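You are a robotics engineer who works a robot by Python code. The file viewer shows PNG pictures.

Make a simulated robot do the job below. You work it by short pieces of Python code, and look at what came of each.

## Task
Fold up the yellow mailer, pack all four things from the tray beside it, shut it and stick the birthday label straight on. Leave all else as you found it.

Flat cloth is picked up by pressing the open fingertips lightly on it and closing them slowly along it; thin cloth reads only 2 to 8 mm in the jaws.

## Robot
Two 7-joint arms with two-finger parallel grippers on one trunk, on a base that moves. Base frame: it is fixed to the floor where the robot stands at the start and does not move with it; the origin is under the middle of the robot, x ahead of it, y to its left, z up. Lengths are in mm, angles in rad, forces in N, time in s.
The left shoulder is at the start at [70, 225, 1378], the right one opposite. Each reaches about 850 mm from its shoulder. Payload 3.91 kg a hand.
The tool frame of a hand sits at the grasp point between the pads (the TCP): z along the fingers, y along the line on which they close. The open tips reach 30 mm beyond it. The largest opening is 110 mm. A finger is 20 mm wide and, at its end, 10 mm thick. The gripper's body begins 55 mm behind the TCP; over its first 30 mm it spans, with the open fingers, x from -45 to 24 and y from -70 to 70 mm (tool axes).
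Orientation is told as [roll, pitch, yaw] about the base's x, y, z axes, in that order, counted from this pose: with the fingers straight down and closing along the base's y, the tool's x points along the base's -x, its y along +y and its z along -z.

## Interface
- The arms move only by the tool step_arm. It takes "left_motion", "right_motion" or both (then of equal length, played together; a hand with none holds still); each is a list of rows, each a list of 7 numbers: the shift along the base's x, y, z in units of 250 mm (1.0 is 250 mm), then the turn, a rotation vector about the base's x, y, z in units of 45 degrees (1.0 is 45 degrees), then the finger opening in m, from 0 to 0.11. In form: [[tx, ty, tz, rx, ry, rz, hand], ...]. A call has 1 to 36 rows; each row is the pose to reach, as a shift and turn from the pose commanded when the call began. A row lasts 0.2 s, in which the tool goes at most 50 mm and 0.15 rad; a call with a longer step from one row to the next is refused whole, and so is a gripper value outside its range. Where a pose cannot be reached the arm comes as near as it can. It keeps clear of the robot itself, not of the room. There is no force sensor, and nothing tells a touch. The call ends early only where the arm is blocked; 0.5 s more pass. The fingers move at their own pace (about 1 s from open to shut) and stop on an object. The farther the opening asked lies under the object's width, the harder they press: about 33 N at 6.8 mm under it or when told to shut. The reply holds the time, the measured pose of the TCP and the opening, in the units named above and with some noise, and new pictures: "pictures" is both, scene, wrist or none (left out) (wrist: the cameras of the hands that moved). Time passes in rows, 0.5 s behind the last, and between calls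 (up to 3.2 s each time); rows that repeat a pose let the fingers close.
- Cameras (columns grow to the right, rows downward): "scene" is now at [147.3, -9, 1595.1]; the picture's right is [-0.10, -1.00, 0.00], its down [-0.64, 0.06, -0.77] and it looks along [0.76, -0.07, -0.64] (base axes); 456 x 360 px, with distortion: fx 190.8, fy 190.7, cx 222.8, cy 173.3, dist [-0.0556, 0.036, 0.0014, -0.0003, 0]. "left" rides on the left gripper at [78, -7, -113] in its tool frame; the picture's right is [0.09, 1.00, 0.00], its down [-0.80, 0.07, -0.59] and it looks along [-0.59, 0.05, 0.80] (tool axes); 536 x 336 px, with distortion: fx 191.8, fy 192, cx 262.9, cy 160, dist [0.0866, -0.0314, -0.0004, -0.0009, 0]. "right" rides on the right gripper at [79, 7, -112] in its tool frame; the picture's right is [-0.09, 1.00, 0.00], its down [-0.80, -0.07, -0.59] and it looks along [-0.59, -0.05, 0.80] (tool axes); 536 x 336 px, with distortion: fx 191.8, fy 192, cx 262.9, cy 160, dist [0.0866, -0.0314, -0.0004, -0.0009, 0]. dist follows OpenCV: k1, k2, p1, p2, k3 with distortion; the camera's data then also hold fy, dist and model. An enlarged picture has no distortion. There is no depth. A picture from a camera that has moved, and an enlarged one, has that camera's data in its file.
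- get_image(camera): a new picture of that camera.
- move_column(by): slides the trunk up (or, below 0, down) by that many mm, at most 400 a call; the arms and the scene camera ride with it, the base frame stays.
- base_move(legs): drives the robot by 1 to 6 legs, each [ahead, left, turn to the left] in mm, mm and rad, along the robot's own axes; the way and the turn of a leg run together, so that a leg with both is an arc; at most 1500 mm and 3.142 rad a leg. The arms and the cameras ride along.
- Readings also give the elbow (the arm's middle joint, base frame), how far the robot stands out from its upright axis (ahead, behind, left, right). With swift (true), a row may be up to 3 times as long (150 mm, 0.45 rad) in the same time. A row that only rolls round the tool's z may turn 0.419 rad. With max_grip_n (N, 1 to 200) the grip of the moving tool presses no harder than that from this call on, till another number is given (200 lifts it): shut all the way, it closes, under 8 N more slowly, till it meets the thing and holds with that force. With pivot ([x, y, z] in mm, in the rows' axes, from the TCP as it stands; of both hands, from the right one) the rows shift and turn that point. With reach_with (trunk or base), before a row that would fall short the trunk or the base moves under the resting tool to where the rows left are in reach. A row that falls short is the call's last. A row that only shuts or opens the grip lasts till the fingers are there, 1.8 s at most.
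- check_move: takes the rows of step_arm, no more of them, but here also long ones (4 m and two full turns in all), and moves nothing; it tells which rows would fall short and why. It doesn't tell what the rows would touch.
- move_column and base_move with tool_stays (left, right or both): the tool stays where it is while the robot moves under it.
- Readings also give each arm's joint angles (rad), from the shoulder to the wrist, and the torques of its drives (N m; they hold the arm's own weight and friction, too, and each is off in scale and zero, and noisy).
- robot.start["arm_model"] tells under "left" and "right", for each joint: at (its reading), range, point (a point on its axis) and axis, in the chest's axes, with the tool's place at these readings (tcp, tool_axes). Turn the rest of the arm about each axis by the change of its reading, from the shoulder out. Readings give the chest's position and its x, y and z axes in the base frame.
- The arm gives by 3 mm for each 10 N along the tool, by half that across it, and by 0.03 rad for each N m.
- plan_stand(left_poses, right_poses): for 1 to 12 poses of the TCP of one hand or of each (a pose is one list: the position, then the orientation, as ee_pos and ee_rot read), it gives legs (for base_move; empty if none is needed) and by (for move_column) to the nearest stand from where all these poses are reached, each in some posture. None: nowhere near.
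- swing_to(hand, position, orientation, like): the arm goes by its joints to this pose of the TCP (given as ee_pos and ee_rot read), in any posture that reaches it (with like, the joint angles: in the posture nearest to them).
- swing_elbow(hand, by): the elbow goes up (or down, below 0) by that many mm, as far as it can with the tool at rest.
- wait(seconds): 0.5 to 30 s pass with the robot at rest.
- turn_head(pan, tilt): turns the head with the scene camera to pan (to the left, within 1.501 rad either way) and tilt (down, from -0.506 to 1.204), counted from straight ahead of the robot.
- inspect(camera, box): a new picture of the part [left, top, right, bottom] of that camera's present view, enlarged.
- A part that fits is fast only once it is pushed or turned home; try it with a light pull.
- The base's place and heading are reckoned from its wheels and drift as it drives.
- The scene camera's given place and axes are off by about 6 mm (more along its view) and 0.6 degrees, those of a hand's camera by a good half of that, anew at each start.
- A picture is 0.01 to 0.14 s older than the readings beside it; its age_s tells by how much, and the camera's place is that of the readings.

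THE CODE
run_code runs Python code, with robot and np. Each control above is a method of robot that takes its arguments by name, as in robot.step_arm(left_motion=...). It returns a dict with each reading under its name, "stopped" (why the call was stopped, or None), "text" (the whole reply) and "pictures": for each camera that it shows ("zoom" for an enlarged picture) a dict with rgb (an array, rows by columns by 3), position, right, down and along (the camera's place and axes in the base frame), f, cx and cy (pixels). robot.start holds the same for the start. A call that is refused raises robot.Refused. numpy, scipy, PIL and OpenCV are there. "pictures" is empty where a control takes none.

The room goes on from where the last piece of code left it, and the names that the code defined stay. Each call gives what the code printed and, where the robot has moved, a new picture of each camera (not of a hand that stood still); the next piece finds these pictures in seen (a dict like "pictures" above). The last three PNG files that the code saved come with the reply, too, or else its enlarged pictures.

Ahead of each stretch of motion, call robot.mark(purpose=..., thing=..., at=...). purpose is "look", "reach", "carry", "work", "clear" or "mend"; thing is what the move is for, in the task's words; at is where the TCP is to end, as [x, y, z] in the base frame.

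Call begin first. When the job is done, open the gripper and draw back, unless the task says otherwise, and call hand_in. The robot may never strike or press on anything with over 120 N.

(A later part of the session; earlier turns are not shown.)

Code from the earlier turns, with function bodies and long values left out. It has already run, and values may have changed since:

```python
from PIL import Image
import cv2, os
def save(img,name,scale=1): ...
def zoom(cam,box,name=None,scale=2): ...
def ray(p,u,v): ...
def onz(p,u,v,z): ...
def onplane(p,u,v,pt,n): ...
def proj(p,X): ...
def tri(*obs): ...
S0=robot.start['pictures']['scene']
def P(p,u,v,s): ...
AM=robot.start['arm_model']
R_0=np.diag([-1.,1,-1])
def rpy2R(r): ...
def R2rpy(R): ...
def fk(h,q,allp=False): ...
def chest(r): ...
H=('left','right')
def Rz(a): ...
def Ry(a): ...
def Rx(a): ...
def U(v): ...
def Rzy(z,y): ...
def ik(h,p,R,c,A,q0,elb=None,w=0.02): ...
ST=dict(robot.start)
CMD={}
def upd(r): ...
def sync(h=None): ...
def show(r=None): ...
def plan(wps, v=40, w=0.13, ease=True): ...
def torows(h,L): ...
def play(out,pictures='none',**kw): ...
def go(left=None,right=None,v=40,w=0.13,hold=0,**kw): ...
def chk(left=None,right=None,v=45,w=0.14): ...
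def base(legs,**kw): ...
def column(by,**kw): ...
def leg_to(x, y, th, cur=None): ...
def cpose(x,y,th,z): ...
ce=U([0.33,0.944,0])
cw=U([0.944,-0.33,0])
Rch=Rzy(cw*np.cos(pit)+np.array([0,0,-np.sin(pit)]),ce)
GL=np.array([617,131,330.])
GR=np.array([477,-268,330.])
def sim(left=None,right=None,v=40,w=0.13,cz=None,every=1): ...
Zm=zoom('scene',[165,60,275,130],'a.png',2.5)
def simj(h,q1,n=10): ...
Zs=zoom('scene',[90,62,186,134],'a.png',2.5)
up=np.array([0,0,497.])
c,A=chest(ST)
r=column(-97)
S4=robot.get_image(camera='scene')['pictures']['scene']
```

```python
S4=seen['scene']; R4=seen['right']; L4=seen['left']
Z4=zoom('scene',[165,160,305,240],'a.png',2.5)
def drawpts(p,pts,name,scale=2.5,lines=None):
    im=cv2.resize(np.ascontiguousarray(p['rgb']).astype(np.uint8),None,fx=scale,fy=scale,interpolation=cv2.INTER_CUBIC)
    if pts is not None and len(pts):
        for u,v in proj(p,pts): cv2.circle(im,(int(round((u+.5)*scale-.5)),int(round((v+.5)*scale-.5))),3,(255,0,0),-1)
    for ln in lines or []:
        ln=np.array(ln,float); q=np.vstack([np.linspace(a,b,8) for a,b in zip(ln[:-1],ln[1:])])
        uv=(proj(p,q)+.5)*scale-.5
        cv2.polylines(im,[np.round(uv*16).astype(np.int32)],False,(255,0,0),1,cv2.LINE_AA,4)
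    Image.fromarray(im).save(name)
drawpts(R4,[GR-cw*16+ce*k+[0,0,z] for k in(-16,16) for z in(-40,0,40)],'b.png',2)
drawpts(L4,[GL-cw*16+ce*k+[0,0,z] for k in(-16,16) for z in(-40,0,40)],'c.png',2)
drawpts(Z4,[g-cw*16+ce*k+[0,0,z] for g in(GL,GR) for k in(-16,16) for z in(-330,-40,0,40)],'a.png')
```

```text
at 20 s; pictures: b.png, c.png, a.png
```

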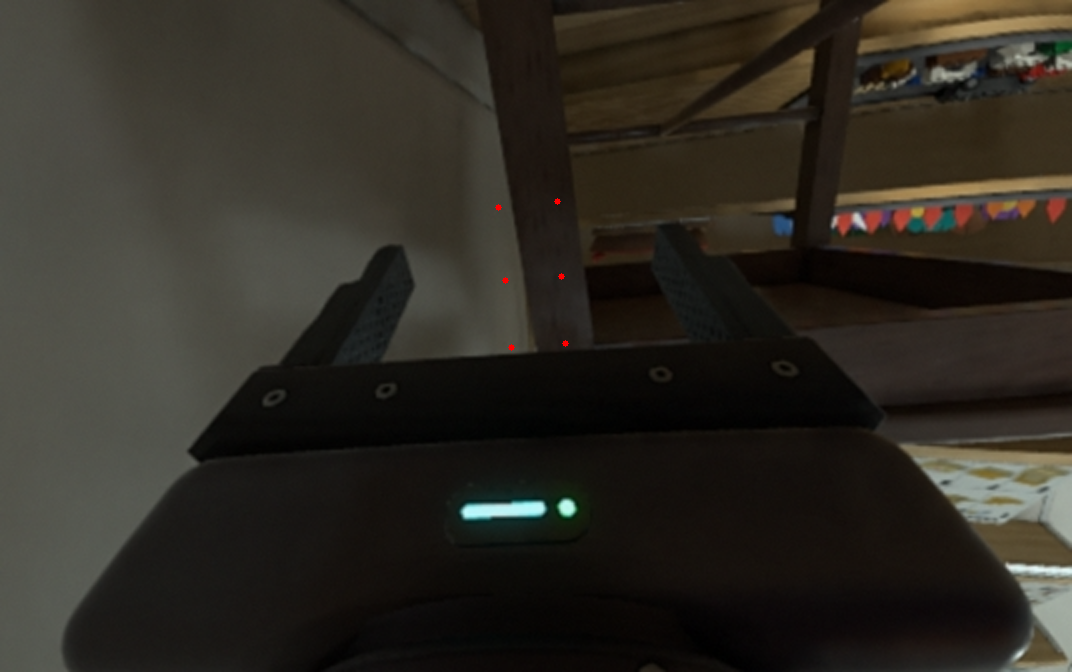

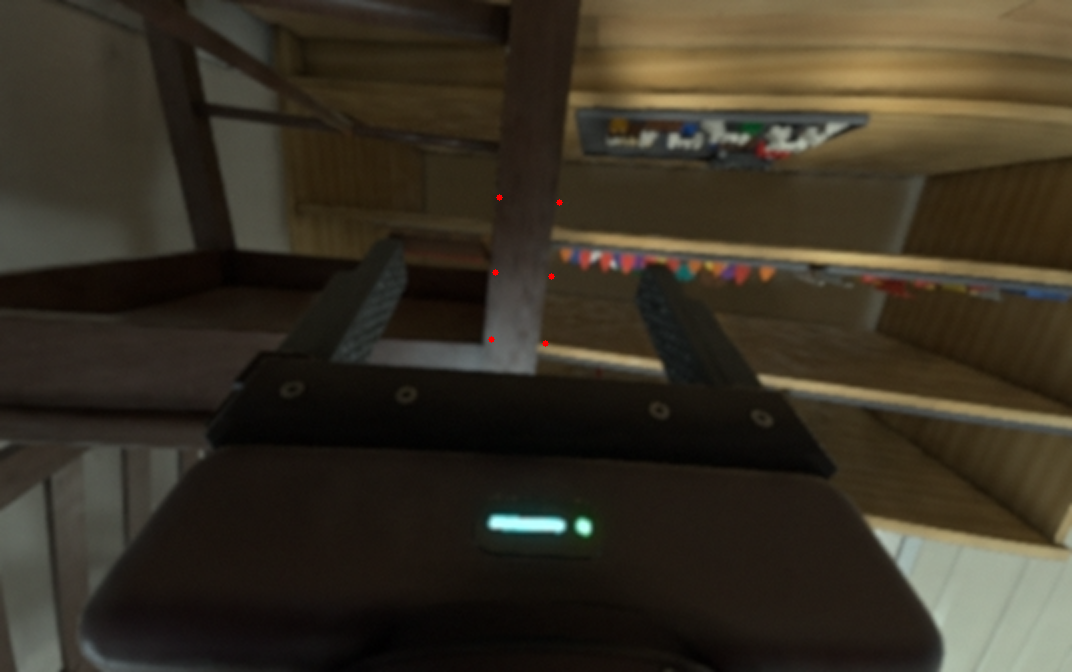

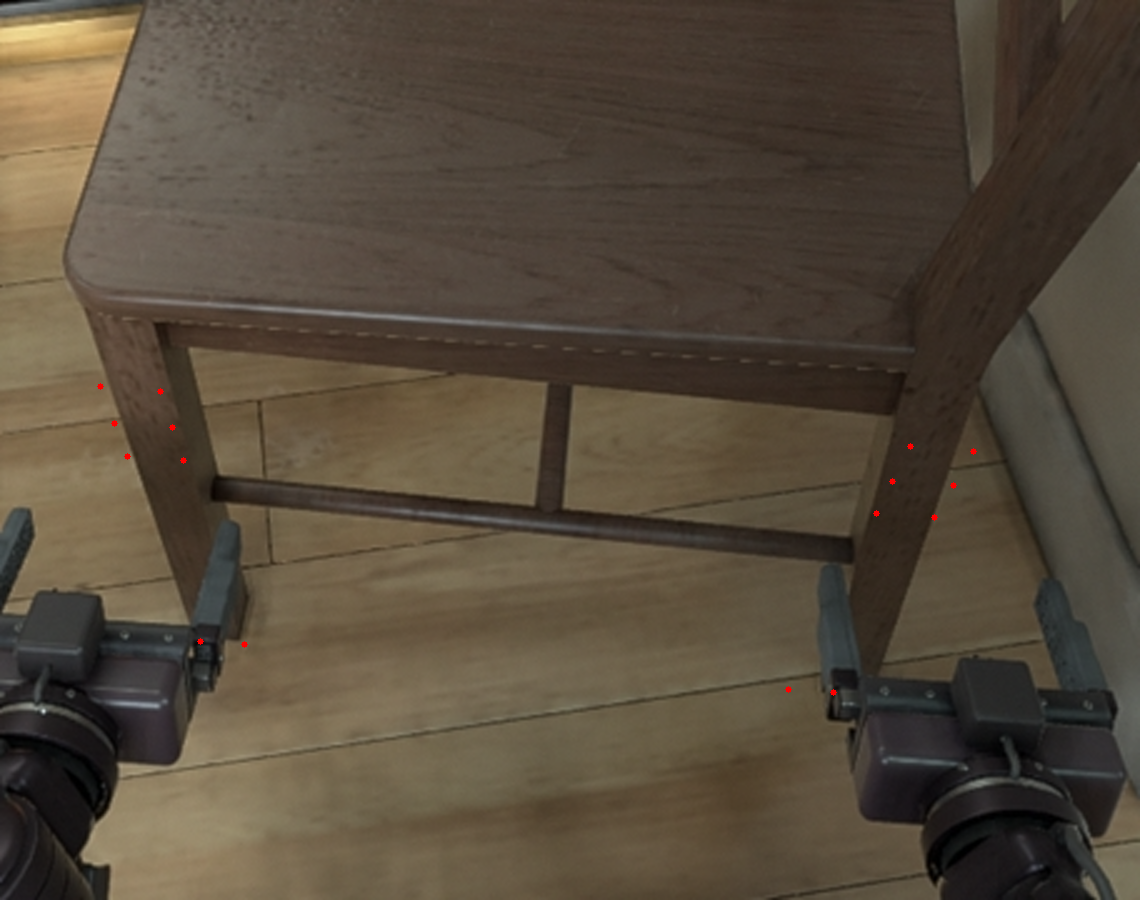

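```python
GL2=GL-ce*3-cw*2+[0,0,-5]; GR2=GR+ce*11-cw*2+[0,0,-5]
robot.mark(purpose='reach',thing='chair legs',at=list(GR2))
r=go(left=[(GL2-cw*25,Rch,0.085),(GL2,Rch,0.07)],right=[(GR2-cw*25,Rch,0.085),(GR2,Rch,0.07)],v=[35,15]); 
r=go(left=[(None,None,0.0)],right=[(None,None,0.0)]); show(r)
```

```text
left [614.9 134.3 323.6] rot [-0.004, -1.192, -0.348] open 32.7 err [ 0.8  5.5 -1.4] 0.016 elbow [338.4, 379.2, 659.7]
   q [0.705, 0.426, -1.998, 1.005, 0.791, -0.471, 1.424] tau [11.34, -6.24, 5.76, 7.32, 1.4, 1.47, 0.14]
right [ 480.1 -260.5  324.9] rot [-0.095, -1.188, -0.279] open 35.8 err [ 1.4 -3.5 -0.1] 0.047 elbow [140.6, -318.7, 647.7]
   q [0.391, 0.651, -1.646, 1.189, 1.023, -0.579, 1.19] tau [11.82, 1.35, 2.64, 5.76, 1.59, 2.53, 0.47]
t 23.8 base [44.6, 89.0, -0.16] out [596.0, 265.0, 410.0, 459.0] chest [46.1, 91.1, 879.6]
at 24 s; pictures: scene, right, left
```

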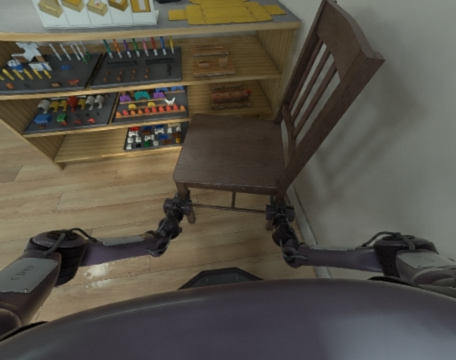

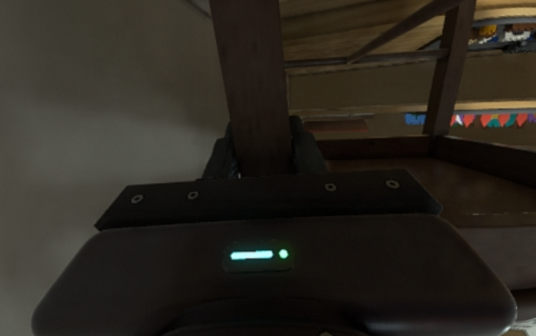

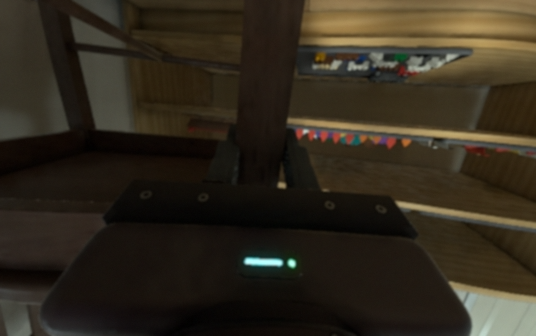

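```python
CH0=dict(base=list(ST['robot x, y, heading']),L=np.array(ST['left_ee_pos']),R=np.array(ST['right_ee_pos']),chest=ST['chest position'])
S5=seen['scene']; Z5=zoom('scene',[160,90,320,240])
robot.mark(purpose='carry',thing='chair, out of the way',at=list(GR2+[140,860,0]))
r=go(left=[(GL2+ce*5+[0,0,4],)],right=[(GR2-ce*3+[0,0,4],)]); show(r)
keep={h:CMD[h][2] for h in H}
r=base([leg_to(44.6+22,89+140,-0.16)]); show(r)
```

```text
left [615.1 134.9 324.4] rot [-0.013, -1.186, -0.349] open 32.1 err [-0.7  1.4 -4.6] 0.025 elbow [339.1, 384.6, 663.7]
   q [0.709, 0.44, -2.0, 1.028, 0.789, -0.466, 1.417] tau [15.76, -0.96, 8.49, 4.62, 3.29, 0.07, 0.13]
right [ 480.3 -260.3  323.9] rot [-0.111, -1.184, -0.26] open 35.5 err [ 2.5 -0.5 -5.1] 0.050 elbow [144.6, -322.9, 648.9]
   q [0.391, 0.66, -1.646, 1.201, 1.026, -0.583, 1.18] tau [13.94, 4.52, 4.73, 5.42, 4.1, 2.45, 0.72]
t 24.5 base [44.7, 88.8, -0.16] out [594.0, 265.0, 414.0, 462.0] chest [46.7, 89.5, 879.4]
left [638.9 281.1 327.8] rot [-0.005, -1.19, -0.368] open 33.0 err [0. 0. 0.] 0.000 elbow [362.3, 535.1, 666.1]
   q [0.719, 0.443, -2.004, 1.028, 0.784, -0.449, 1.417] tau [11.07, 0.92, 6.32, 4.39, 2.13, -0.98, 0.47]
right [ 501.1 -114.1  322.5] rot [-0.124, -1.177, -0.256] open 36.0 err [0. 0. 0.] 0.000 elbow [168.2, -175.7, 647.3]
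   q [0.387, 0.656, -1.646, 1.206, 1.031, -0.6, 1.171] tau [17.2, 3.59, 6.21, 4.91, 4.2, 3.23, 0.7]
t 25.9 base [67.3, 237.1, -0.146] out [598.0, 265.0, 415.0, 462.0] chest [68.0, 233.1, 880.7]
at 26 s; pictures: scene, right, left, 046_zoom.png
```

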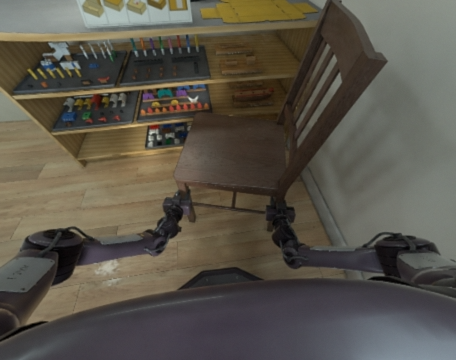

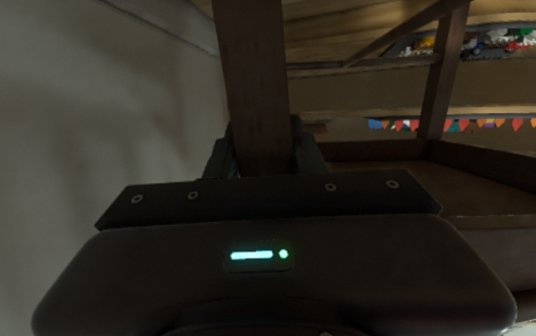

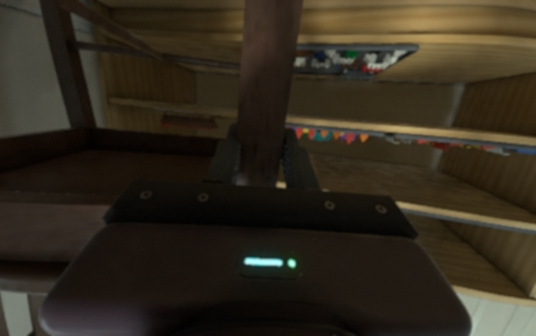

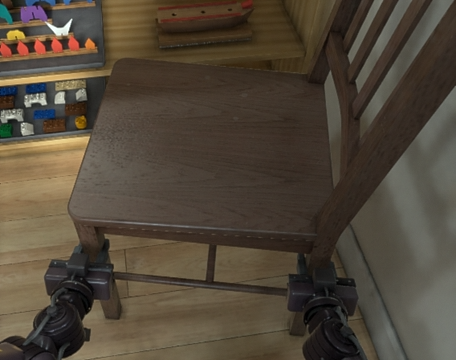

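```python
robot.mark(purpose='carry',thing='chair, out of the way',at=[622,890,325])
r=base([leg_to(185,1240,-0.15)]); show(r)
```

```text
left [ 758.5 1343.   329.3] rot [-0.001, -1.19, -0.359] open 0.0 err [0. 0. 0.] 0.000 elbow [477.6, 1587.7, 665.5]
   q [0.717, 0.443, -2.0, 1.026, 0.78, -0.449, 1.417] tau [11.81, 0.57, 6.15, 3.51, 1.75, -0.11, 0.08]
right [621.8 941.9 321.6] rot [-0.194, -1.17, -0.206] open 44.0 err [0. 0. 0.] 0.000 elbow [289.6, 881.4, 647.0]
   q [0.379, 0.648, -1.639, 1.194, 1.045, -0.632, 1.147] tau [18.55, -2.92, 5.2, 6.9, 2.34, 4.45, 0.29]
t 31.4 base [182.9, 1286.3, -0.14] out [594.0, 265.0, 414.0, 459.0] chest [186.4, 1288.2, 880.2]
at 31 s; pictures: scene, right, left
```

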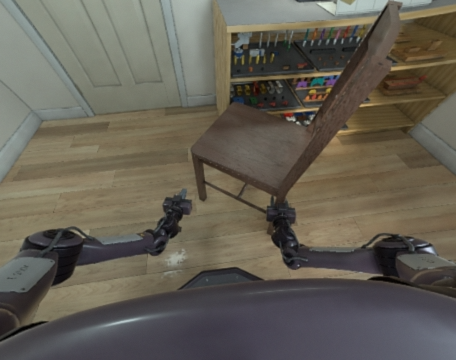

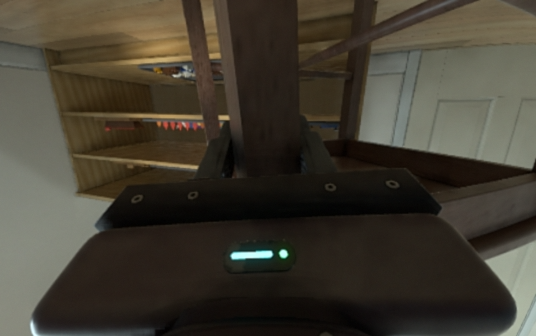

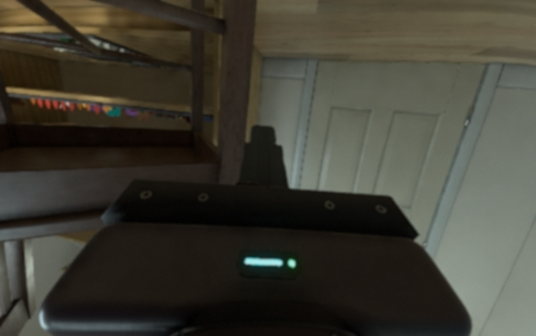

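```python
S6=seen['scene']
print('front leg',onz(S6,203,199,0),'seat corners',[onz(S6,u,v,470) for u,v in [(191,149),(234,102),(276,187),(308,125)]])
robot.mark(purpose='clear',thing='chair',at=[540,990,330])
Rr=rpy2R(ST['right_ee_rot']); pr_=np.array(ST['right_ee_pos'])
CMD['right'][1]=Rz(0.02)@Rch
r=go(right=[(None,None,0.1)])
d=Rz(0.02)@cw
r=go(right=[(pr_-d*95+[0,0,4],Rz(0.02)@Rch,0.1)],left=[(np.array(ST['left_ee_pos'])-d*40,None,0.1)],v=30); show(r)
```

```text
front leg [ 890.1 1254.5    0. ] seat corners [array([ 886.7, 1266.6,  470. ]), array([1172.7,  995.7,  470. ]), array([623.1, 985.6, 470. ]), array([912.5, 696.9, 470. ])]
left [ 721.3 1352.7  327.2] rot [-0.004, -1.192, -0.357] open 100.3 err [ 0.9 -2.6 -1.8] 0.002 elbow [465.1, 1607.8, 666.0]
   q [0.679, 0.501, -2.026, 1.134, 0.881, -0.473, 1.335] tau [10.44, 0.9, 6.04, 3.84, 1.61, -0.02, 0.07]
right [531.  970.  326.5] rot [-0.187, -1.171, -0.213] open 100.5 err [-0.5 -1.4  0.9] 0.101 elbow [257.9, 878.7, 640.8]
   q [0.25, 0.674, -1.728, 1.335, 1.333, -0.63, 0.984] tau [6.83, 5.96, 1.56, 3.09, 1.61, 0.71, -0.1]
t 34.4 base [182.9, 1286.3, -0.14] out [565.0, 265.0, 432.0, 469.0] chest [186.4, 1288.2, 880.9]
at 34 s; pictures: scene, right, left
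```

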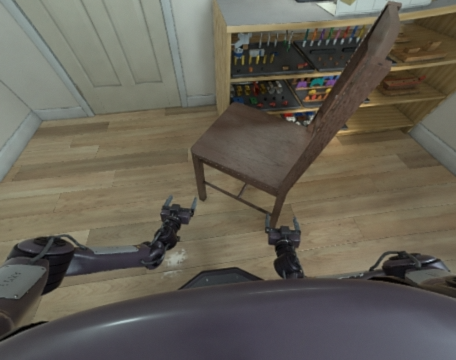

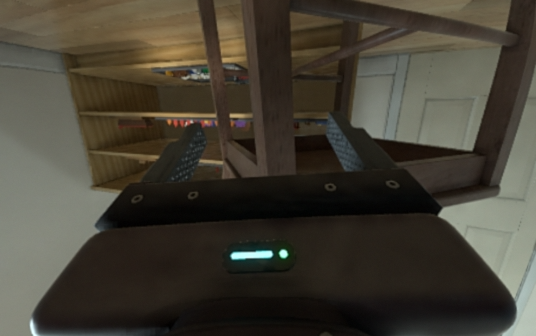

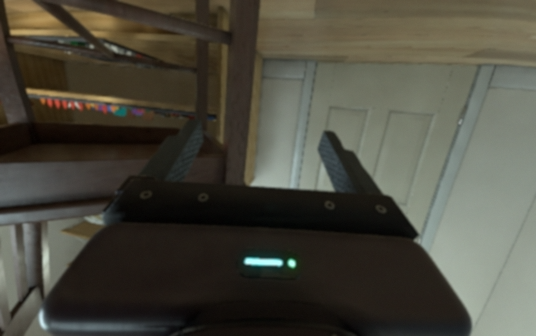

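```python
sync()
robot.mark(purpose='clear',thing='chair',at=[531,970,727])
r=column(400)
r=upd(robot.turn_head(pan=-0.55,tilt=0.55)); S7=r['pictures']['scene']; save(S7['rgb'],'a.png',2.5); show(r)
```

```text
left [ 722.1 1352.3  727.4] rot [-0.002, -1.192, -0.357] open 100.3 err [0.2 0.  0.4] 0.000 elbow [467.5, 1606.7, 1064.3]
   q [0.688, 0.499, -2.042, 1.134, 0.887, -0.482, 1.346] tau [10.64, 1.43, 5.9, 4.04, 1.7, 0.04, 0.1]
right [531.4 969.3 724.9] rot [-0.186, -1.171, -0.21] open 100.5 err [0.  0.  0.3] 0.004 elbow [253.3, 882.9, 1040.1]
   q [0.229, 0.675, -1.698, 1.337, 1.326, -0.613, 0.974] tau [6.34, 5.84, 1.18, 3.35, 1.61, 0.7, -0.16]
t 41.0 base [182.9, 1286.3, -0.14] out [566.0, 265.0, 431.0, 469.0] chest [188.4, 1288.9, 1281.6]
at 41 s; pictures: scene, right, left, a.png
```

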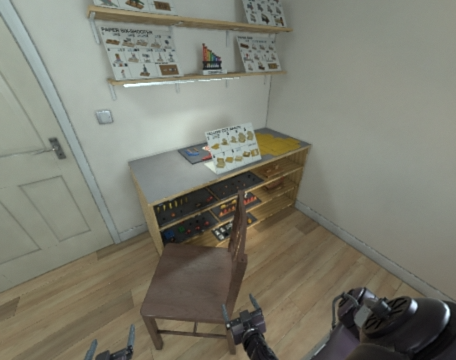

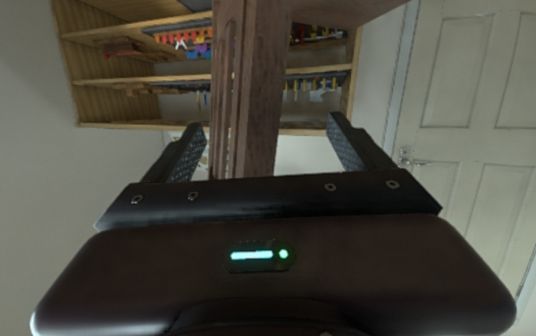

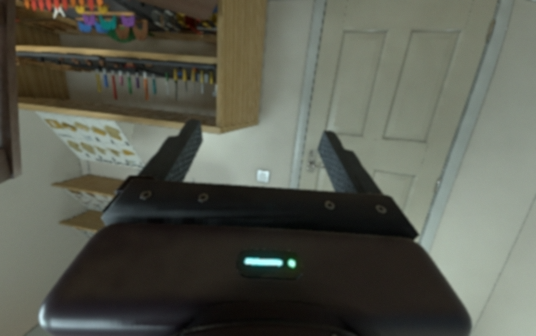

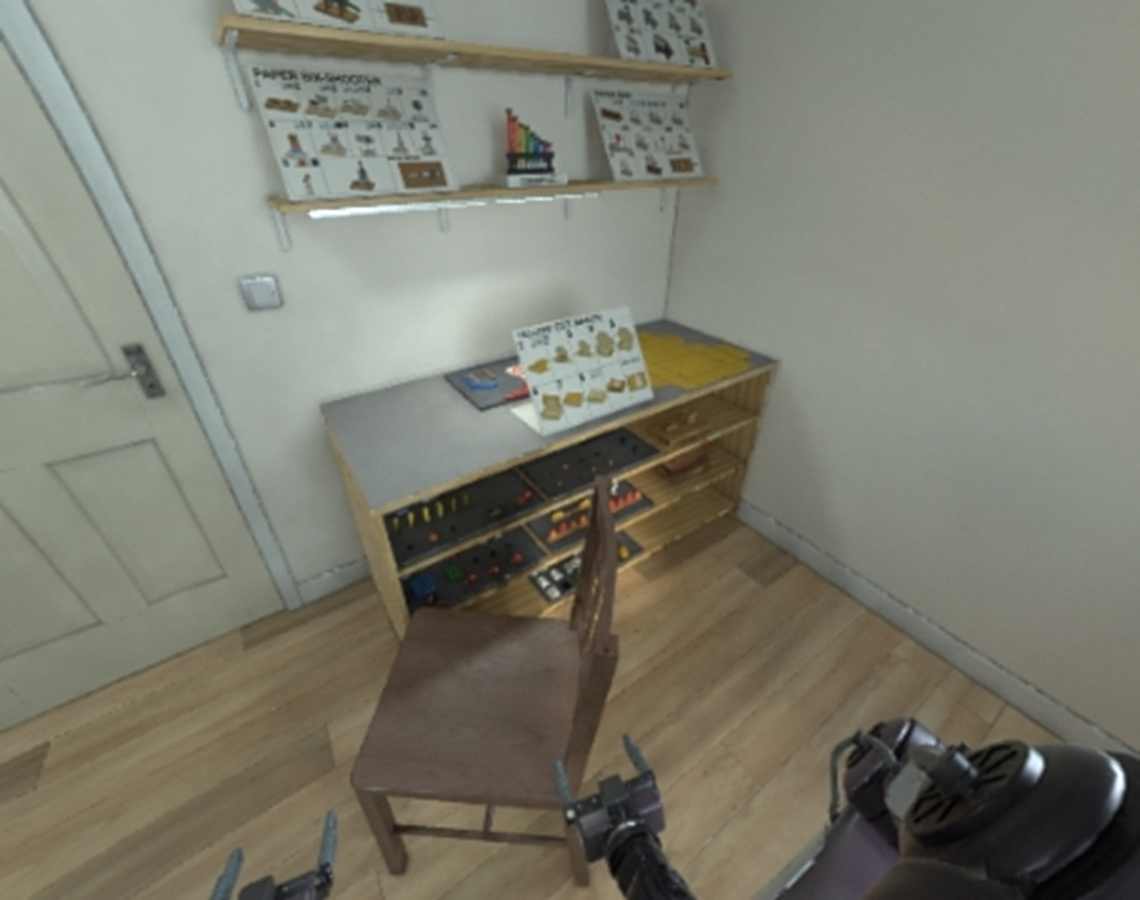

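```python
Z7=zoom('scene',[170,118,270,182],'a.png',2.5)
Z7b=zoom('scene',[172,132,228,176],'b.png',2.5)
Z7c=zoom('scene',[230,118,320,172],'c.png',2.5)
print('post top',tri(P(S7,606,650,2.5),(seen['right'],262,60))[0], onz(*P(S7,606,650,2.5),945), onz(*P(S7,602,480,2.5),945))
print('legs',onz(*P(S7,399,870,2.5),0),onz(*P(S7,582,882,2.5),0))
```

```text
post top [713.3 830.9 631.2] [563.5 931.6 945. ] [832.8 680.  945. ]
legs [ 879.3 1255.3    0. ] [577.7 924.2   0. ]
at 41 s; pictures: a.png, b.png, c.png
```

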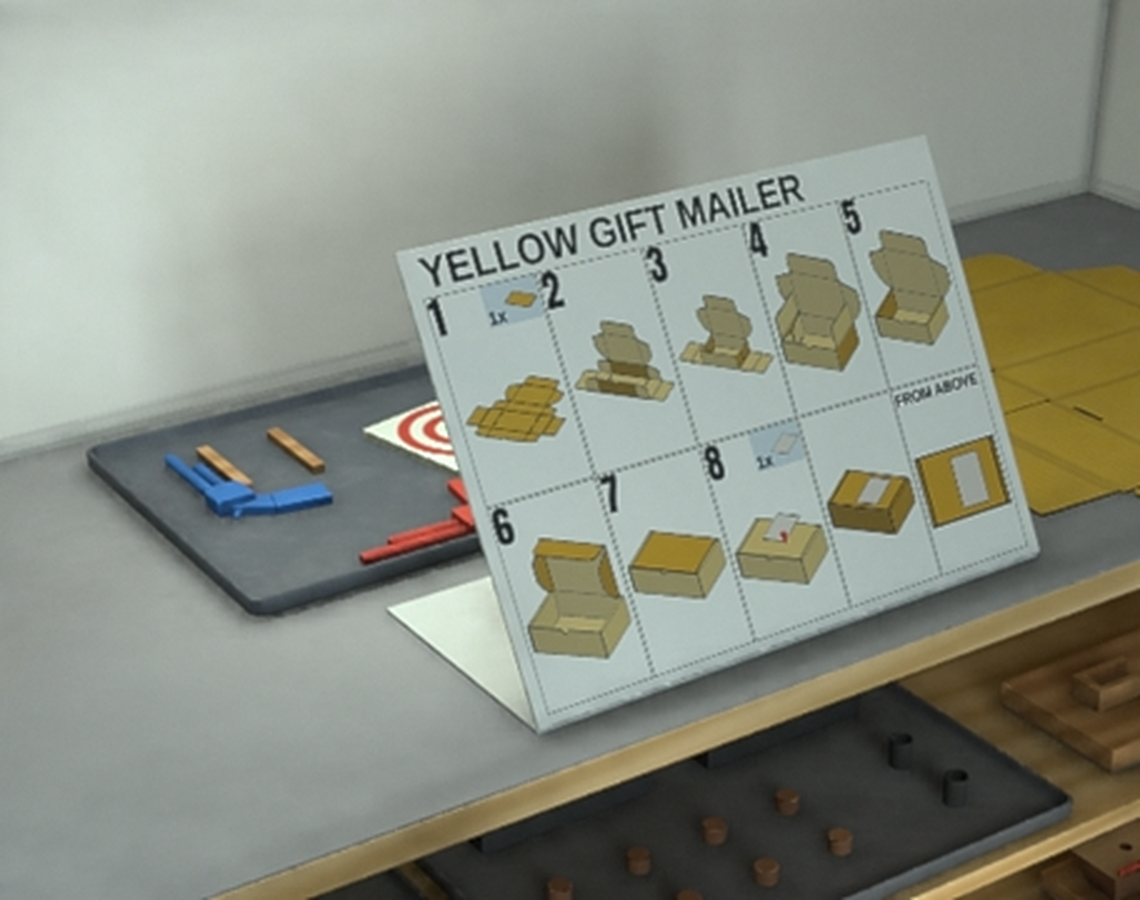

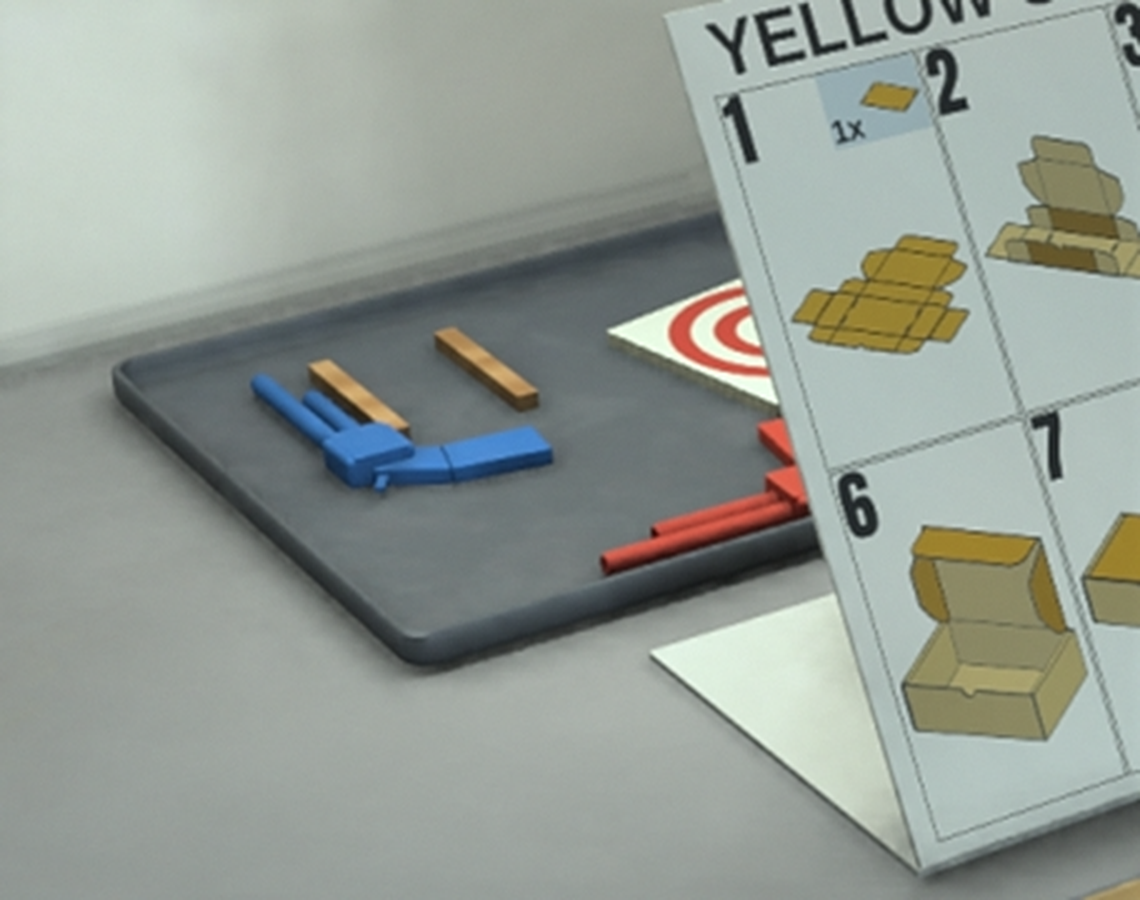

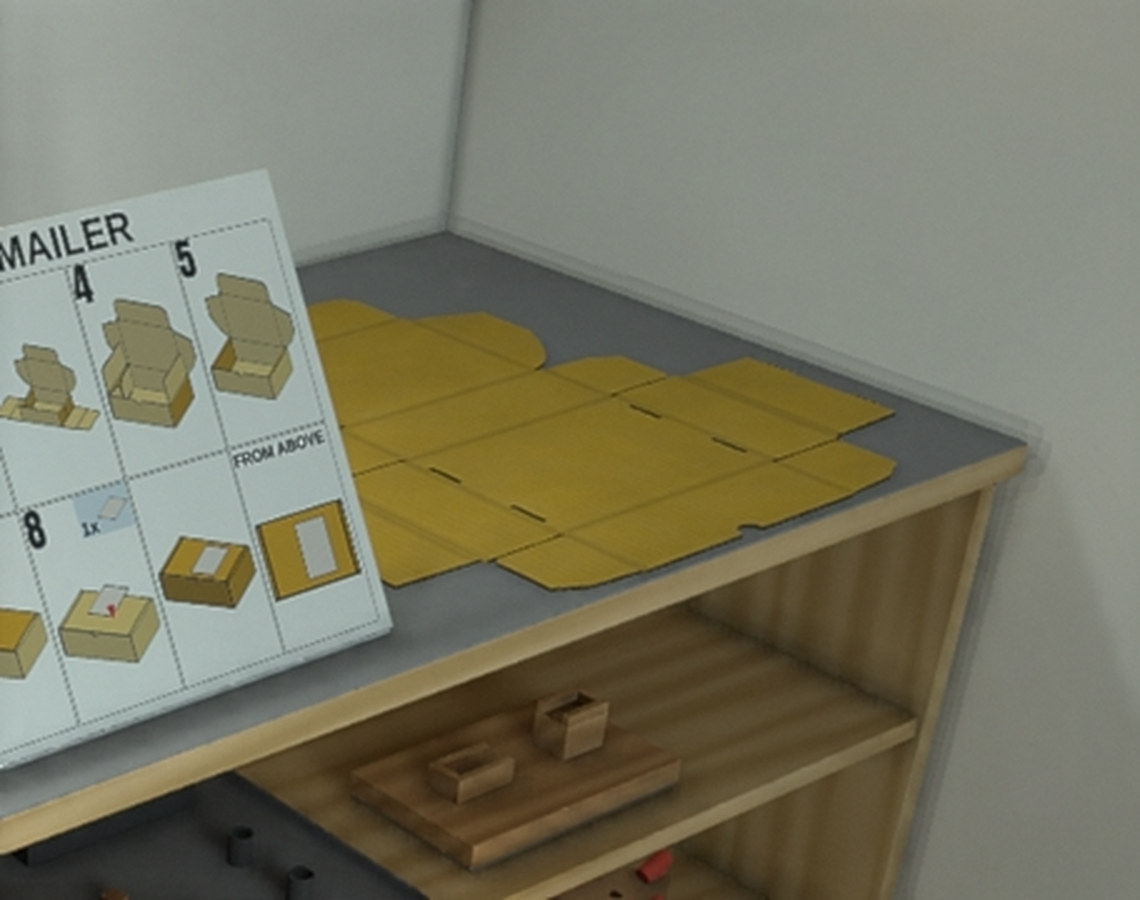

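```python
for n,a,b in [('rflap near',(1055,582),(893,412)),('rflap far',(998,456),(748,358)),('lear',(371,714),(553,590)),('lflap near',(230,663),(397,587)),('notch',(672,692),(748,526)),('corner',(920,185),(447,232)),('sheet BR',(155,718),(392,630)),('sheet TR',(56,145),(267,170))]:
    print(n,tri(P(Zm,*a,2.5),P(Z7c,*b,2.5)))
for n,a,b in [('sheet TL',(27,147),(398,251)),('sheet BL',(243,805),(540,731)),('sheet TR',(949,77),(924,136))]:
    print(n,tri(P(Zs,*a,2.5),P(Z7,*b,2.5)))
for n,a in dict(trayBL=(113,372),trayFL=(420,650),blue=(370,445),barrel=(258,380),grip=(545,440),s1=(360,395),s2=(487,365),target=(608,330),redtip=(605,562),foot=(651,655)).items():
    print(n,onz(*P(Z7b,*a,2.5),762))
print(onz(*P(Z7c,1027,442,2.5),750),onz(*P(S7,372,510,2.5),750),onz(*P(S7,322,405,2.5),750))
```

```text
rflap near (array([1181. , -509.9,  783.5]), [6.4, 6.4])
rflap far (array([1325.7, -526. ,  783. ]), [5.3, 5.3])
lear (array([1155.9,  -42.9,  785. ]), [3.8, 3.8])
lflap near (array([1227.5,   35.1,  784.5]), [3.6, 3.6])
notch (array([1127.8, -229.7,  787.4]), [4.5, 4.5])
corner (array([1719.3, -611.7,  774.8]), [4.7, 4.7])
sheet BR (array([1186.1,   87.9,  784.9]), [4.0, 4.0])
sheet TR (array([1342.2,   74. , 1053.2]), [3.3, 3.3])
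sheet TL (array([1382.9,  502.6, 1053.2]), [3.3, 3.3])
sheet BL (array([1227.8,  517.1,  784.9]), [2.5, 2.5])
sheet TR (array([1343.8,   73.8, 1053. ]), [3.4, 3.4])
trayBL [1838.   515.4  762. ]
trayFL [1520.6  546.7  762. ]
blue [1696.5  463.9  762. ]
barrel [1788.1  468.1  762. ]
grip [1651.7  401.   762. ]
s1 [1744.5  440.2  762. ]
s2 [1735.5  377.9  762. ]
target [1732.8  312.5  762. ]
redtip [1537.1  446.2  762. ]
foot [1458.3  477.2  762. ]
[1127. -629.  750.] [1278.7 1009.5  750. ] [1920.6  939.2  750. ]
at 41 s; pictures: none, as the robot has not moved
```

```python
th=-0.095
def uv(p): p=np.array(p,float); return Rz(-th)@p
def xy(p): return Rz(th)@np.array(p,float)
pts=dict(baseFL=(478,645),baseFR=(824,612),baseBL=(449,501),baseBR=(777,469),frontL=(491,719),frontR=(848,682),backL=(444,440),backR=(757,413),lidL=(430,324),lidR=(703,302),tuckL=(432,280),tuckR=(680,260),
 sideLn=(355,657),sideLf=(338,512),inLn=(230,663),inLf=(221,527),sideRn=(938,597),inRn=(1055,582),earFL=(371,714),earFR=(956,655),wingL=(346,353),wingR=(810,355),cntF1=(300,757),cntF2=(1060,681),cntB=(920,185),cntR=(1070,500),label1=(172,346),label2=(277,314),dispFL=(143,428),dispFR=(298,387))
for n,a in pts.items(): print(n,uv(onz(*P(Zm,*a,2.5),780)))
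```

```text
baseFL [1212.1   -7.5  780. ]
baseFR [1210.8 -235.8  780. ]
baseBL [1371.3   -6.9  780. ]
baseBR [1373.4 -239.2  780. ]
frontL [1138.6   -6.7  780. ]
frontR [1138.9 -235.   780. ]
backL [1445.   -11.7  780. ]
backR [1443.9 -239.5  780. ]
lidL [1599.6  -18.4  780. ]
lidR [1598.4 -229.3  780. ]
tuckL [1662.6  -26.8  780. ]
tuckR [1662.3 -223.1  780. ]
sideLn [1212.3   71.9  780. ]
sideLf [1370.4   70.   780. ]
inLn [1218.7  151.4  780. ]
inLf [1365.5  150.3  780. ]
sideRn [1214.6 -313.8  780. ]
inRn [1218.1 -394.9  780. ]
earFL [1155.    66.8  780. ]
earFR [1154.4 -309.8  780. ]
wingL [1569.2   47.9  780. ]
wingR [1512.9 -294.3  780. ]
cntF1 [1121.6  113.4  780. ]
cntF2 [1118.9 -368.2  780. ]
cntB [1748.7 -439.9  780. ]
cntR [1305.8 -432.1  780. ]
label1 [1598.9  176.   780. ]
label2 [1631.7   95.4  780. ]
dispFL [1493.4  200.1  780. ]
dispFR [1529.1   86.5  780. ]
at 41 s; pictures: none, as the robot has not moved
```

```python
def Rw(z,y): return Rzy(xy(z),xy(y))
def margin(h,q):
    lo,hi=np.array(AM[h]['range']).T; return float(np.min(np.minimum(q-lo,hi-q)))
def iks(h,p,R,c,A,n=12,seed=0):
    rng=np.random.default_rng(seed); lo,hi=np.array(AM[h]['range']).T; res=[]
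    seeds=[np.array([0.4,0.3,-0.4*k,1.3,-0.3*k,-1.4+0.3*k,0.4*k]) for k in range(0,5)]+[rng.uniform(lo*.6,hi*.6) for _ in range(n)]
    for s in seeds:
        q,e,er,pts=ik(h,p,R,c,A,np.clip(s,lo+.05,hi-.05))
        if e<1 and er<.01 and all(np.abs(q-o[0]).max()>.25 for o in res): res.append((q,pts))
    return sorted(res,key=lambda o:-margin(h,o[0]))
def stand(u,v,z,dth=0): 
    p=xy([u,v,0]); return cpose(p[0],p[1],th+dth,z)
print([uv(p) for p in ([1342.2,74,1053],[1382.9,502.6,1053],[1186,88,785],[1228,517,785],[833,680,945],[912,697,470])])
c,A=stand(830,380,1430)
nrm=U([-0.866,0,0.5]); upS=U([0.5,0,0.866])
for a in (0,0.5,-0.5):
  for sg in (1,-1):
    for v in (416,900):
        d=-upS*np.cos(a)+np.array([0,1,0])*np.sin(a)
        res=iks('left',xy([1320,v,1035]),Rw(d,sg*nrm),c,A,n=4)
        print(a,sg,v,[(np.round(q,2).tolist(),round(margin('left',q),2)) for q,pts in res[:2]])
```

```text
[array([1329.1,  201. , 1053. ]), array([1329. ,  631.5, 1053. ]), array([1172.3,  200.1,  785. ]), array([1173.4,  631.2,  785. ]), array([764.7, 755.9, 945. ]), array([841.8, 780.4, 470. ])]
0 1 416 []
0 1 900 [([0.77, 0.47, -0.02, 0.62, 0.39, -1.96, 0.76], 0.04), ([0.73, 0.46, 0.14, 0.67, 0.0, -1.97, 1.08], 0.04)]
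0 -1 416 [([1.48, -0.27, -2.54, 0.6, -1.29, 1.11, 0.81], 0.03)]
0 -1 900 [([1.04, 0.56, 0.17, 0.14, -0.88, -1.79, -1.26], 0.11), ([0.84, 0.49, 0.33, 0.48, -0.66, -1.95, -1.48], 0.06)]
0.5 1 416 []
0.5 1 900 [([1.52, 0.02, 2.34, 0.97, 0.41, 0.98, -1.58], 0.23), ([0.53, 0.55, -0.22, 1.01, -0.04, -1.91, 1.26], 0.09)]
0.5 -1 416 []
0.5 -1 900 [([0.57, 0.5, -0.05, 0.94, -0.55, -1.93, -1.47], 0.08), ([0.62, 0.49, 0.01, 0.86, -0.81, -1.94, -1.25], 0.07)]
-0.5 1 416 []
-0.5 1 900 []
-0.5 -1 416 [([1.45, 0.25, -2.07, 1.03, -0.94, 0.87, 1.04], 0.49), ([1.24, 0.21, -1.58, 0.78, -1.44, 0.52, 0.65], 0.03)]
-0.5 -1 900 []
at 41 s; pictures: none, as the robot has not moved
```

```python
def track(h,poses,c,A,q):
    qs=[];mx=0;el=[]
    for p,R in poses:
        q,e,er,pts=ik(h,p,R,c,A,q); qs.append(q); mx=max(mx,e+300*er); el.append(pts[3])
    return np.array(qs),mx,np.array(el)
for (su,sv,sz) in ((820,380,1330),(820,300,1330)):
  c,A=stand(su,sv,sz)
  for h in H:
   for a in (1.0,1.57):
    for sg in (1,-1):
        d=-upS*np.cos(a)+np.array([0,1,0])*np.sin(a); R=Rw(d,sg*nrm)
        poses=[(xy([1280,v,968]),R) for v in np.linspace(150,670,6)]
        best=None
        for q,pts in iks(h,*poses[2],c,A,n=3)[:3]:
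            q1,m1,e1=track(h,poses[2:],c,A,q); q2,m2,e2=track(h,poses[2::-1],c,A,q)
            mg=min(margin(h,x) for x in list(q1)+list(q2))
            if max(m1,m2)<2 and (best is None or mg>best[0]): best=(round(mg,2),np.round(q2[-1],2).tolist(),np.round(q1[-1],2).tolist())
        if best: print(sv,h,a,sg,best)
```

```text
380 right 1.0 1 (0.14, [1.41, 0.9, -2.06, 1.25, -0.75, 1.17, 0.83], [1.16, -0.26, -1.75, 0.67, -0.5, 0.67, 1.42])
380 right 1.0 -1 (0.03, [1.1, 0.82, -1.47, 1.01, -1.44, 0.93, -2.81], [1.07, -0.37, -1.37, 0.41, -0.91, 0.52, -2.2])
380 right 1.57 1 (0.29, [0.81, 1.01, -1.53, 1.2, -0.12, 1.38, 1.25], [0.8, -0.11, -1.51, 0.8, -0.08, 0.66, 1.27])
380 right 1.57 -1 (0.19, [0.85, 0.89, -1.86, 1.02, 1.04, 1.36, -0.95], [0.96, -0.21, -2.14, 0.67, 0.66, 0.55, -1.13])
at 41 s; pictures: none, as the robot has not moved
```

```python
def rf(p):  # robot frame (z relative to chest) -> base frame
    x,y,t=ST['robot x, y, heading']; return Rz(t)@np.array([p[0],p[1],0.])+[x,y,p[2]+ST['chest position'][2]]
t_=ST['robot x, y, heading'][2]
RtL=Rz(t_-0.3)@Ry(-0.7)@R_0; RtR=Rz(t_+0.5)@Ry(-0.9)@R_0
WL=[(rf([500,170,-430]),Rz(t_-0.25)@Ry(-0.95)@R_0,0.03),(rf([440,200,-290]),RtL,0.0)]
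WR=[(rf([380,-190,-440]),Rz(t_+0.15)@Ry(-1.1)@R_0,0.06),(rf([400,-150,-290]),RtR,0.05)]
sim(left=WL,right=WR,every=1); chk(left=WL,right=WR)
```

```text
left 0 [ 716.9 1360.4  758.1] [0.77, 0.61, -2.04, 1.34, 0.79, -0.54, 1.31] 0.0 0.000 elb [ 474.3 1636.5 1093.1] wr [ 511.2 1479.   857.6]
left 1 [ 711.8 1368.6  789.3] [0.85, 0.74, -2.03, 1.54, 0.69, -0.59, 1.29] 0.0 0.000 elb [ 477.2 1665.9 1121.2] wr [ 515.1 1488.7  900.2]
left 2 [ 706.8 1376.7  820.4] [0.92, 0.85, -2.01, 1.71, 0.56, -0.64, 1.3] 0.0 0.000 elb [ 474.2 1691.8 1148.1] wr [ 520.1 1497.9  943.4]
left 3 [ 701.7 1384.9  851.6] [1.0, 0.96, -1.97, 1.86, 0.39, -0.68, 1.34] 0.0 0.000 elb [ 466.5 1714.6 1173.7] wr [ 526.5 1506.3  987.5]
left 4 [ 687.9 1394.4  886.6] [1.07, 1.08, -1.93, 2.01, 0.2, -0.72, 1.41] 0.0 0.000 elb [ 451.4 1737.7 1199.7] wr [ 526.4 1515.7 1036.2]
left 5 [ 674.1 1403.9  921.6] [1.14, 1.19, -1.87, 2.15, -0.06, -0.74, 1.54] 0.0 0.000 elb [ 434.4 1755.8 1223.3] wr [ 528.2 1522.8 1087.1]
left 6 [ 660.3 1413.4  956.6] [1.24, 1.27, -1.79, 2.26, -0.36, -0.72, 1.73] 0.0 0.000 elb [ 419.4 1768.  1243.4] wr [ 530.6 1525.9 1140. ]
left 7 [ 646.5 1422.9  991.6] [1.35, 1.33, -1.71, 2.34, -0.67, -0.65, 1.94] 0.0 0.000 elb [ 409.4 1774.7 1259.3] wr [ 530.3 1524.5 1193. ]
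right 0 [531.7 988.3 753.9] [0.27, 0.76, -1.73, 1.51, 1.29, -0.58, 0.92] 0.0 0.000 elb [ 252.   857.8 1059.6] wr [ 292.3 1029.2  834.5]
right 1 [ 532.  1007.2  783.1] [0.31, 0.85, -1.76, 1.68, 1.24, -0.55, 0.86] 0.0 0.000 elb [ 252.1  837.8 1079.4] wr [ 290.4 1026.1  868. ]
right 2 [ 532.4 1026.2  812.3] [0.36, 0.94, -1.79, 1.83, 1.18, -0.53, 0.81] 0.0 0.000 elb [ 251.5  820.3 1100. ] wr [ 290.7 1022.   901.5]
right 3 [ 532.7 1045.1  841.6] [0.41, 1.02, -1.8, 1.97, 1.09, -0.5, 0.78] 0.0 0.000 elb [ 250.   805.2 1121.4] wr [ 293.5 1017.2  934.8]
right 4 [ 539.  1054.3  879.1] [0.49, 1.14, -1.78, 2.13, 0.92, -0.55, 0.78] 0.0 0.000 elb [ 245.7  786.4 1154.7] wr [ 308.6 1004.8  981.5]
right 5 [ 545.4 1063.5  916.6] [0.58, 1.27, -1.74, 2.27, 0.68, -0.6, 0.85] 0.0 0.000 elb [ 237.8  772.3 1188.9] wr [ 327.9  991.5 1029.4]
right 6 [ 551.7 1072.7  954.1] [0.69, 1.38, -1.66, 2.38, 0.36, -0.64, 1.01] 0.0 0.000 elb [ 227.7  763.3 1221.2] wr [ 352.6  978.5 1080.7]
right 7 [ 558.1 1082.   991.6] [0.84, 1.45, -1.53, 2.46, -0.05, -0.63, 1.28] 0.0 0.000 elb [ 221.8  759.3 1244.3] wr [ 381.9  970.5 1137.6]
8 rows: every row is in reach
at 41 s; pictures: scene
```

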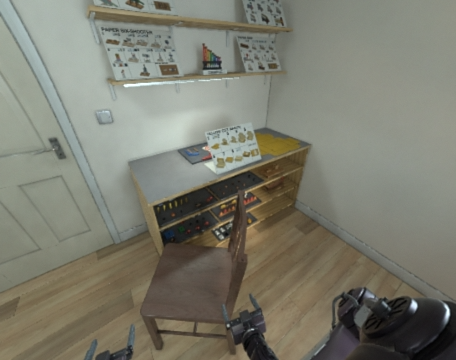

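```python
robot.mark(purpose='reach',thing='instruction sheet that hides the tray',at=list(xy([1280,150,968])))
WR[1]=(rf([450,-150,-290]),RtR,0.05)
r=go(left=WL,right=WR); show(r)
r=column(105)
print('foot',uv(onz(*P(S7,738,517,2.5),0)),'wall',uv(onz(*P(S7,1060,735,2.5),0)),uv(onz(*P(S7,800,565,2.5),0)))
for z in (760,780): print(z,uv(onz(*P(Z7c,1027,442,2.5),z)),uv(onz(*P(S7,372,510,2.5),z)),uv(onz(*P(Z7,540,731,2.5),z)))
print(uv(onz(*P(S0,600,698,3),0)),uv(onz(*P(S0,328,706,3),0)),uv(onz(*P(S7,402,640,2.5),0)))
```

```text
left [ 646.4 1424.4  991.7] rot [0.002, -0.7, -0.439] open 0.1 err [-0.1  1.5  0.1] 0.003 elbow [405.9, 1776.7, 1255.4]
   q [1.306, 1.354, -1.656, 2.368, -0.686, -0.653, 1.934] tau [7.99, 0.89, 8.46, 3.83, 1.15, -0.35, 0.11]
right [ 606.2 1073.9  992.3] rot [-0.007, -0.899, 0.369] open 49.4 err [-1.4 -1.1  0.7] 0.006 elbow [248.3, 760.9, 1226.5]
   q [0.817, 1.356, -1.356, 2.351, -0.234, -0.599, 1.4] tau [8.89, 6.26, 5.63, 3.26, 1.72, 0.4, -0.13]
t 43.8 base [182.9, 1286.3, -0.14] out [490.0, 265.0, 581.0, 582.0] chest [188.8, 1289.7, 1280.2]
foot [1127.  -416.3    0. ] wall [ -31.8 -417.4    0. ] [ 781.8 -386.5    0. ]
760 [1168.6 -496.1  760. ] [1164.3 1127.8  760. ] [1211.1  608.5  760. ]
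780 [1142.7 -449.7  780. ] [1138.4 1130.9  780. ] [1184.   625.5  780. ]
[1174.9  223.8    0. ] [1140.4 1085.5    0. ] [1372.5 1120.2   -0. ]
at 46 s; pictures: scene, right, left
```

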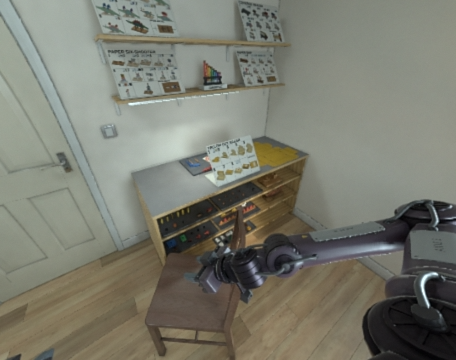

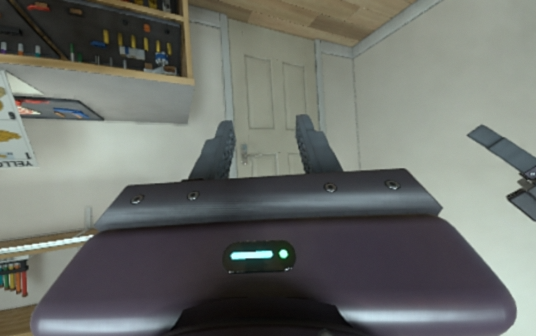

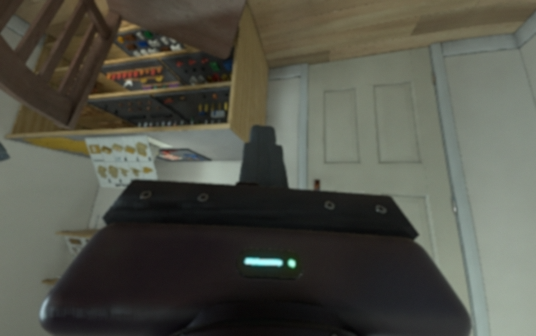

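```python
tgt=xy([800,400,0]); cur=ST['robot x, y, heading']
legs=[leg_to(225,760,-0.12,cur),leg_to(590,335,th,(225,760,-0.12)),leg_to(tgt[0],tgt[1],th,(590,335,th))]
print(legs)
r=base(legs); show(r)
r=upd(robot.turn_head(pan=-0.15,tilt=0.95)); S8=r['pictures']['scene']; save(S8['rgb'],'a.png',2.5)
print(uv(ST['robot x, y, heading'][:2]+[0]))
```

```text
[[109.97303786093735, -516.4100340486706, 0.020000000000000018], [408.5032074426009, -383.39467442064233, 0.024999999999999994], [244.4375247669819, 10.544821432604046, 0.0]]
left [1316.5  486.9 1097.2] rot [0.0, -0.7, -0.375] open 0.1 err [0. 0. 0.] 0.000 elbow [1052.1, 824.5, 1362.2]
   q [1.342, 1.353, -1.698, 2.37, -0.677, -0.653, 1.936] tau [8.24, 1.54, 8.41, 4.21, 1.17, -0.5, 0.08]
right [1299.   135.1 1098.5] rot [-0.008, -0.897, 0.435] open 49.4 err [0. 0. 0.] 0.000 elbow [962.5, -199.5, 1336.2]
   q [0.874, 1.356, -1.422, 2.351, -0.218, -0.6, 1.401] tau [8.82, 6.05, 5.38, 3.67, 1.67, 0.29, -0.12]
t 54.0 base [859.3, 323.1, -0.078] out [490.0, 265.0, 581.0, 582.0] chest [869.0, 321.9, 1385.0]
[824.8 403.1   0. ]
at 55 s; pictures: scene, right, left, a.png
```

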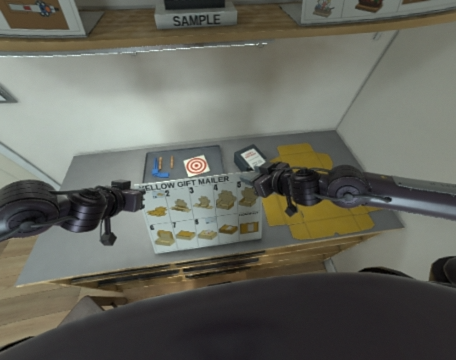

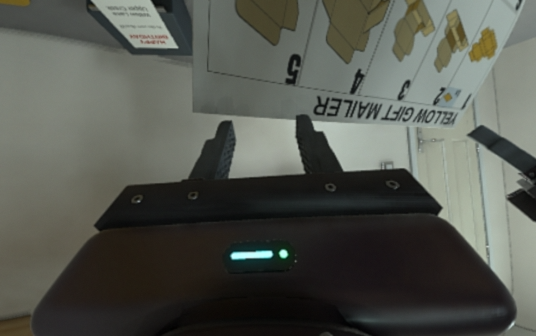

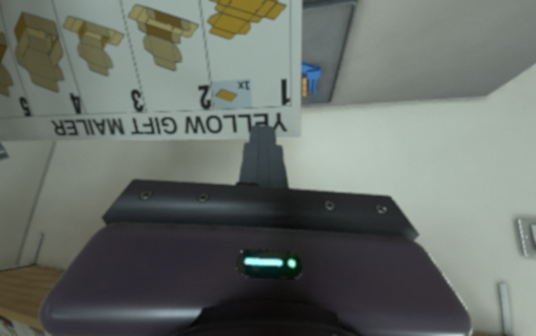

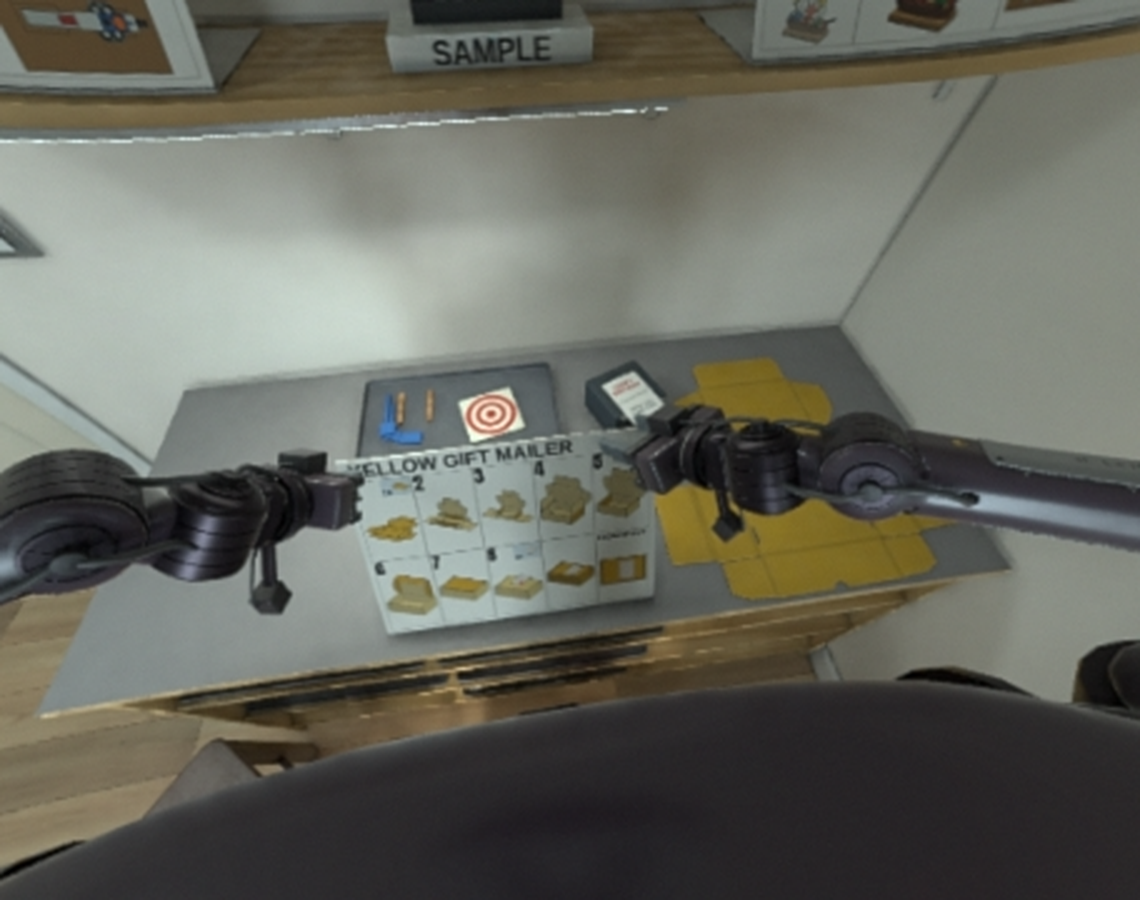

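```python
R8=seen['right']; L8=seen['left']
Z8=zoom('scene',[135,140,235,195],'a.png',2.5)
Z8b=zoom('scene',[125,160,285,270],'b.png',2.5)
Z8r=zoom('right',[80,0,300,140],'c.png',2.2)
```

```text
at 55 s; pictures: a.png, b.png, c.png
```

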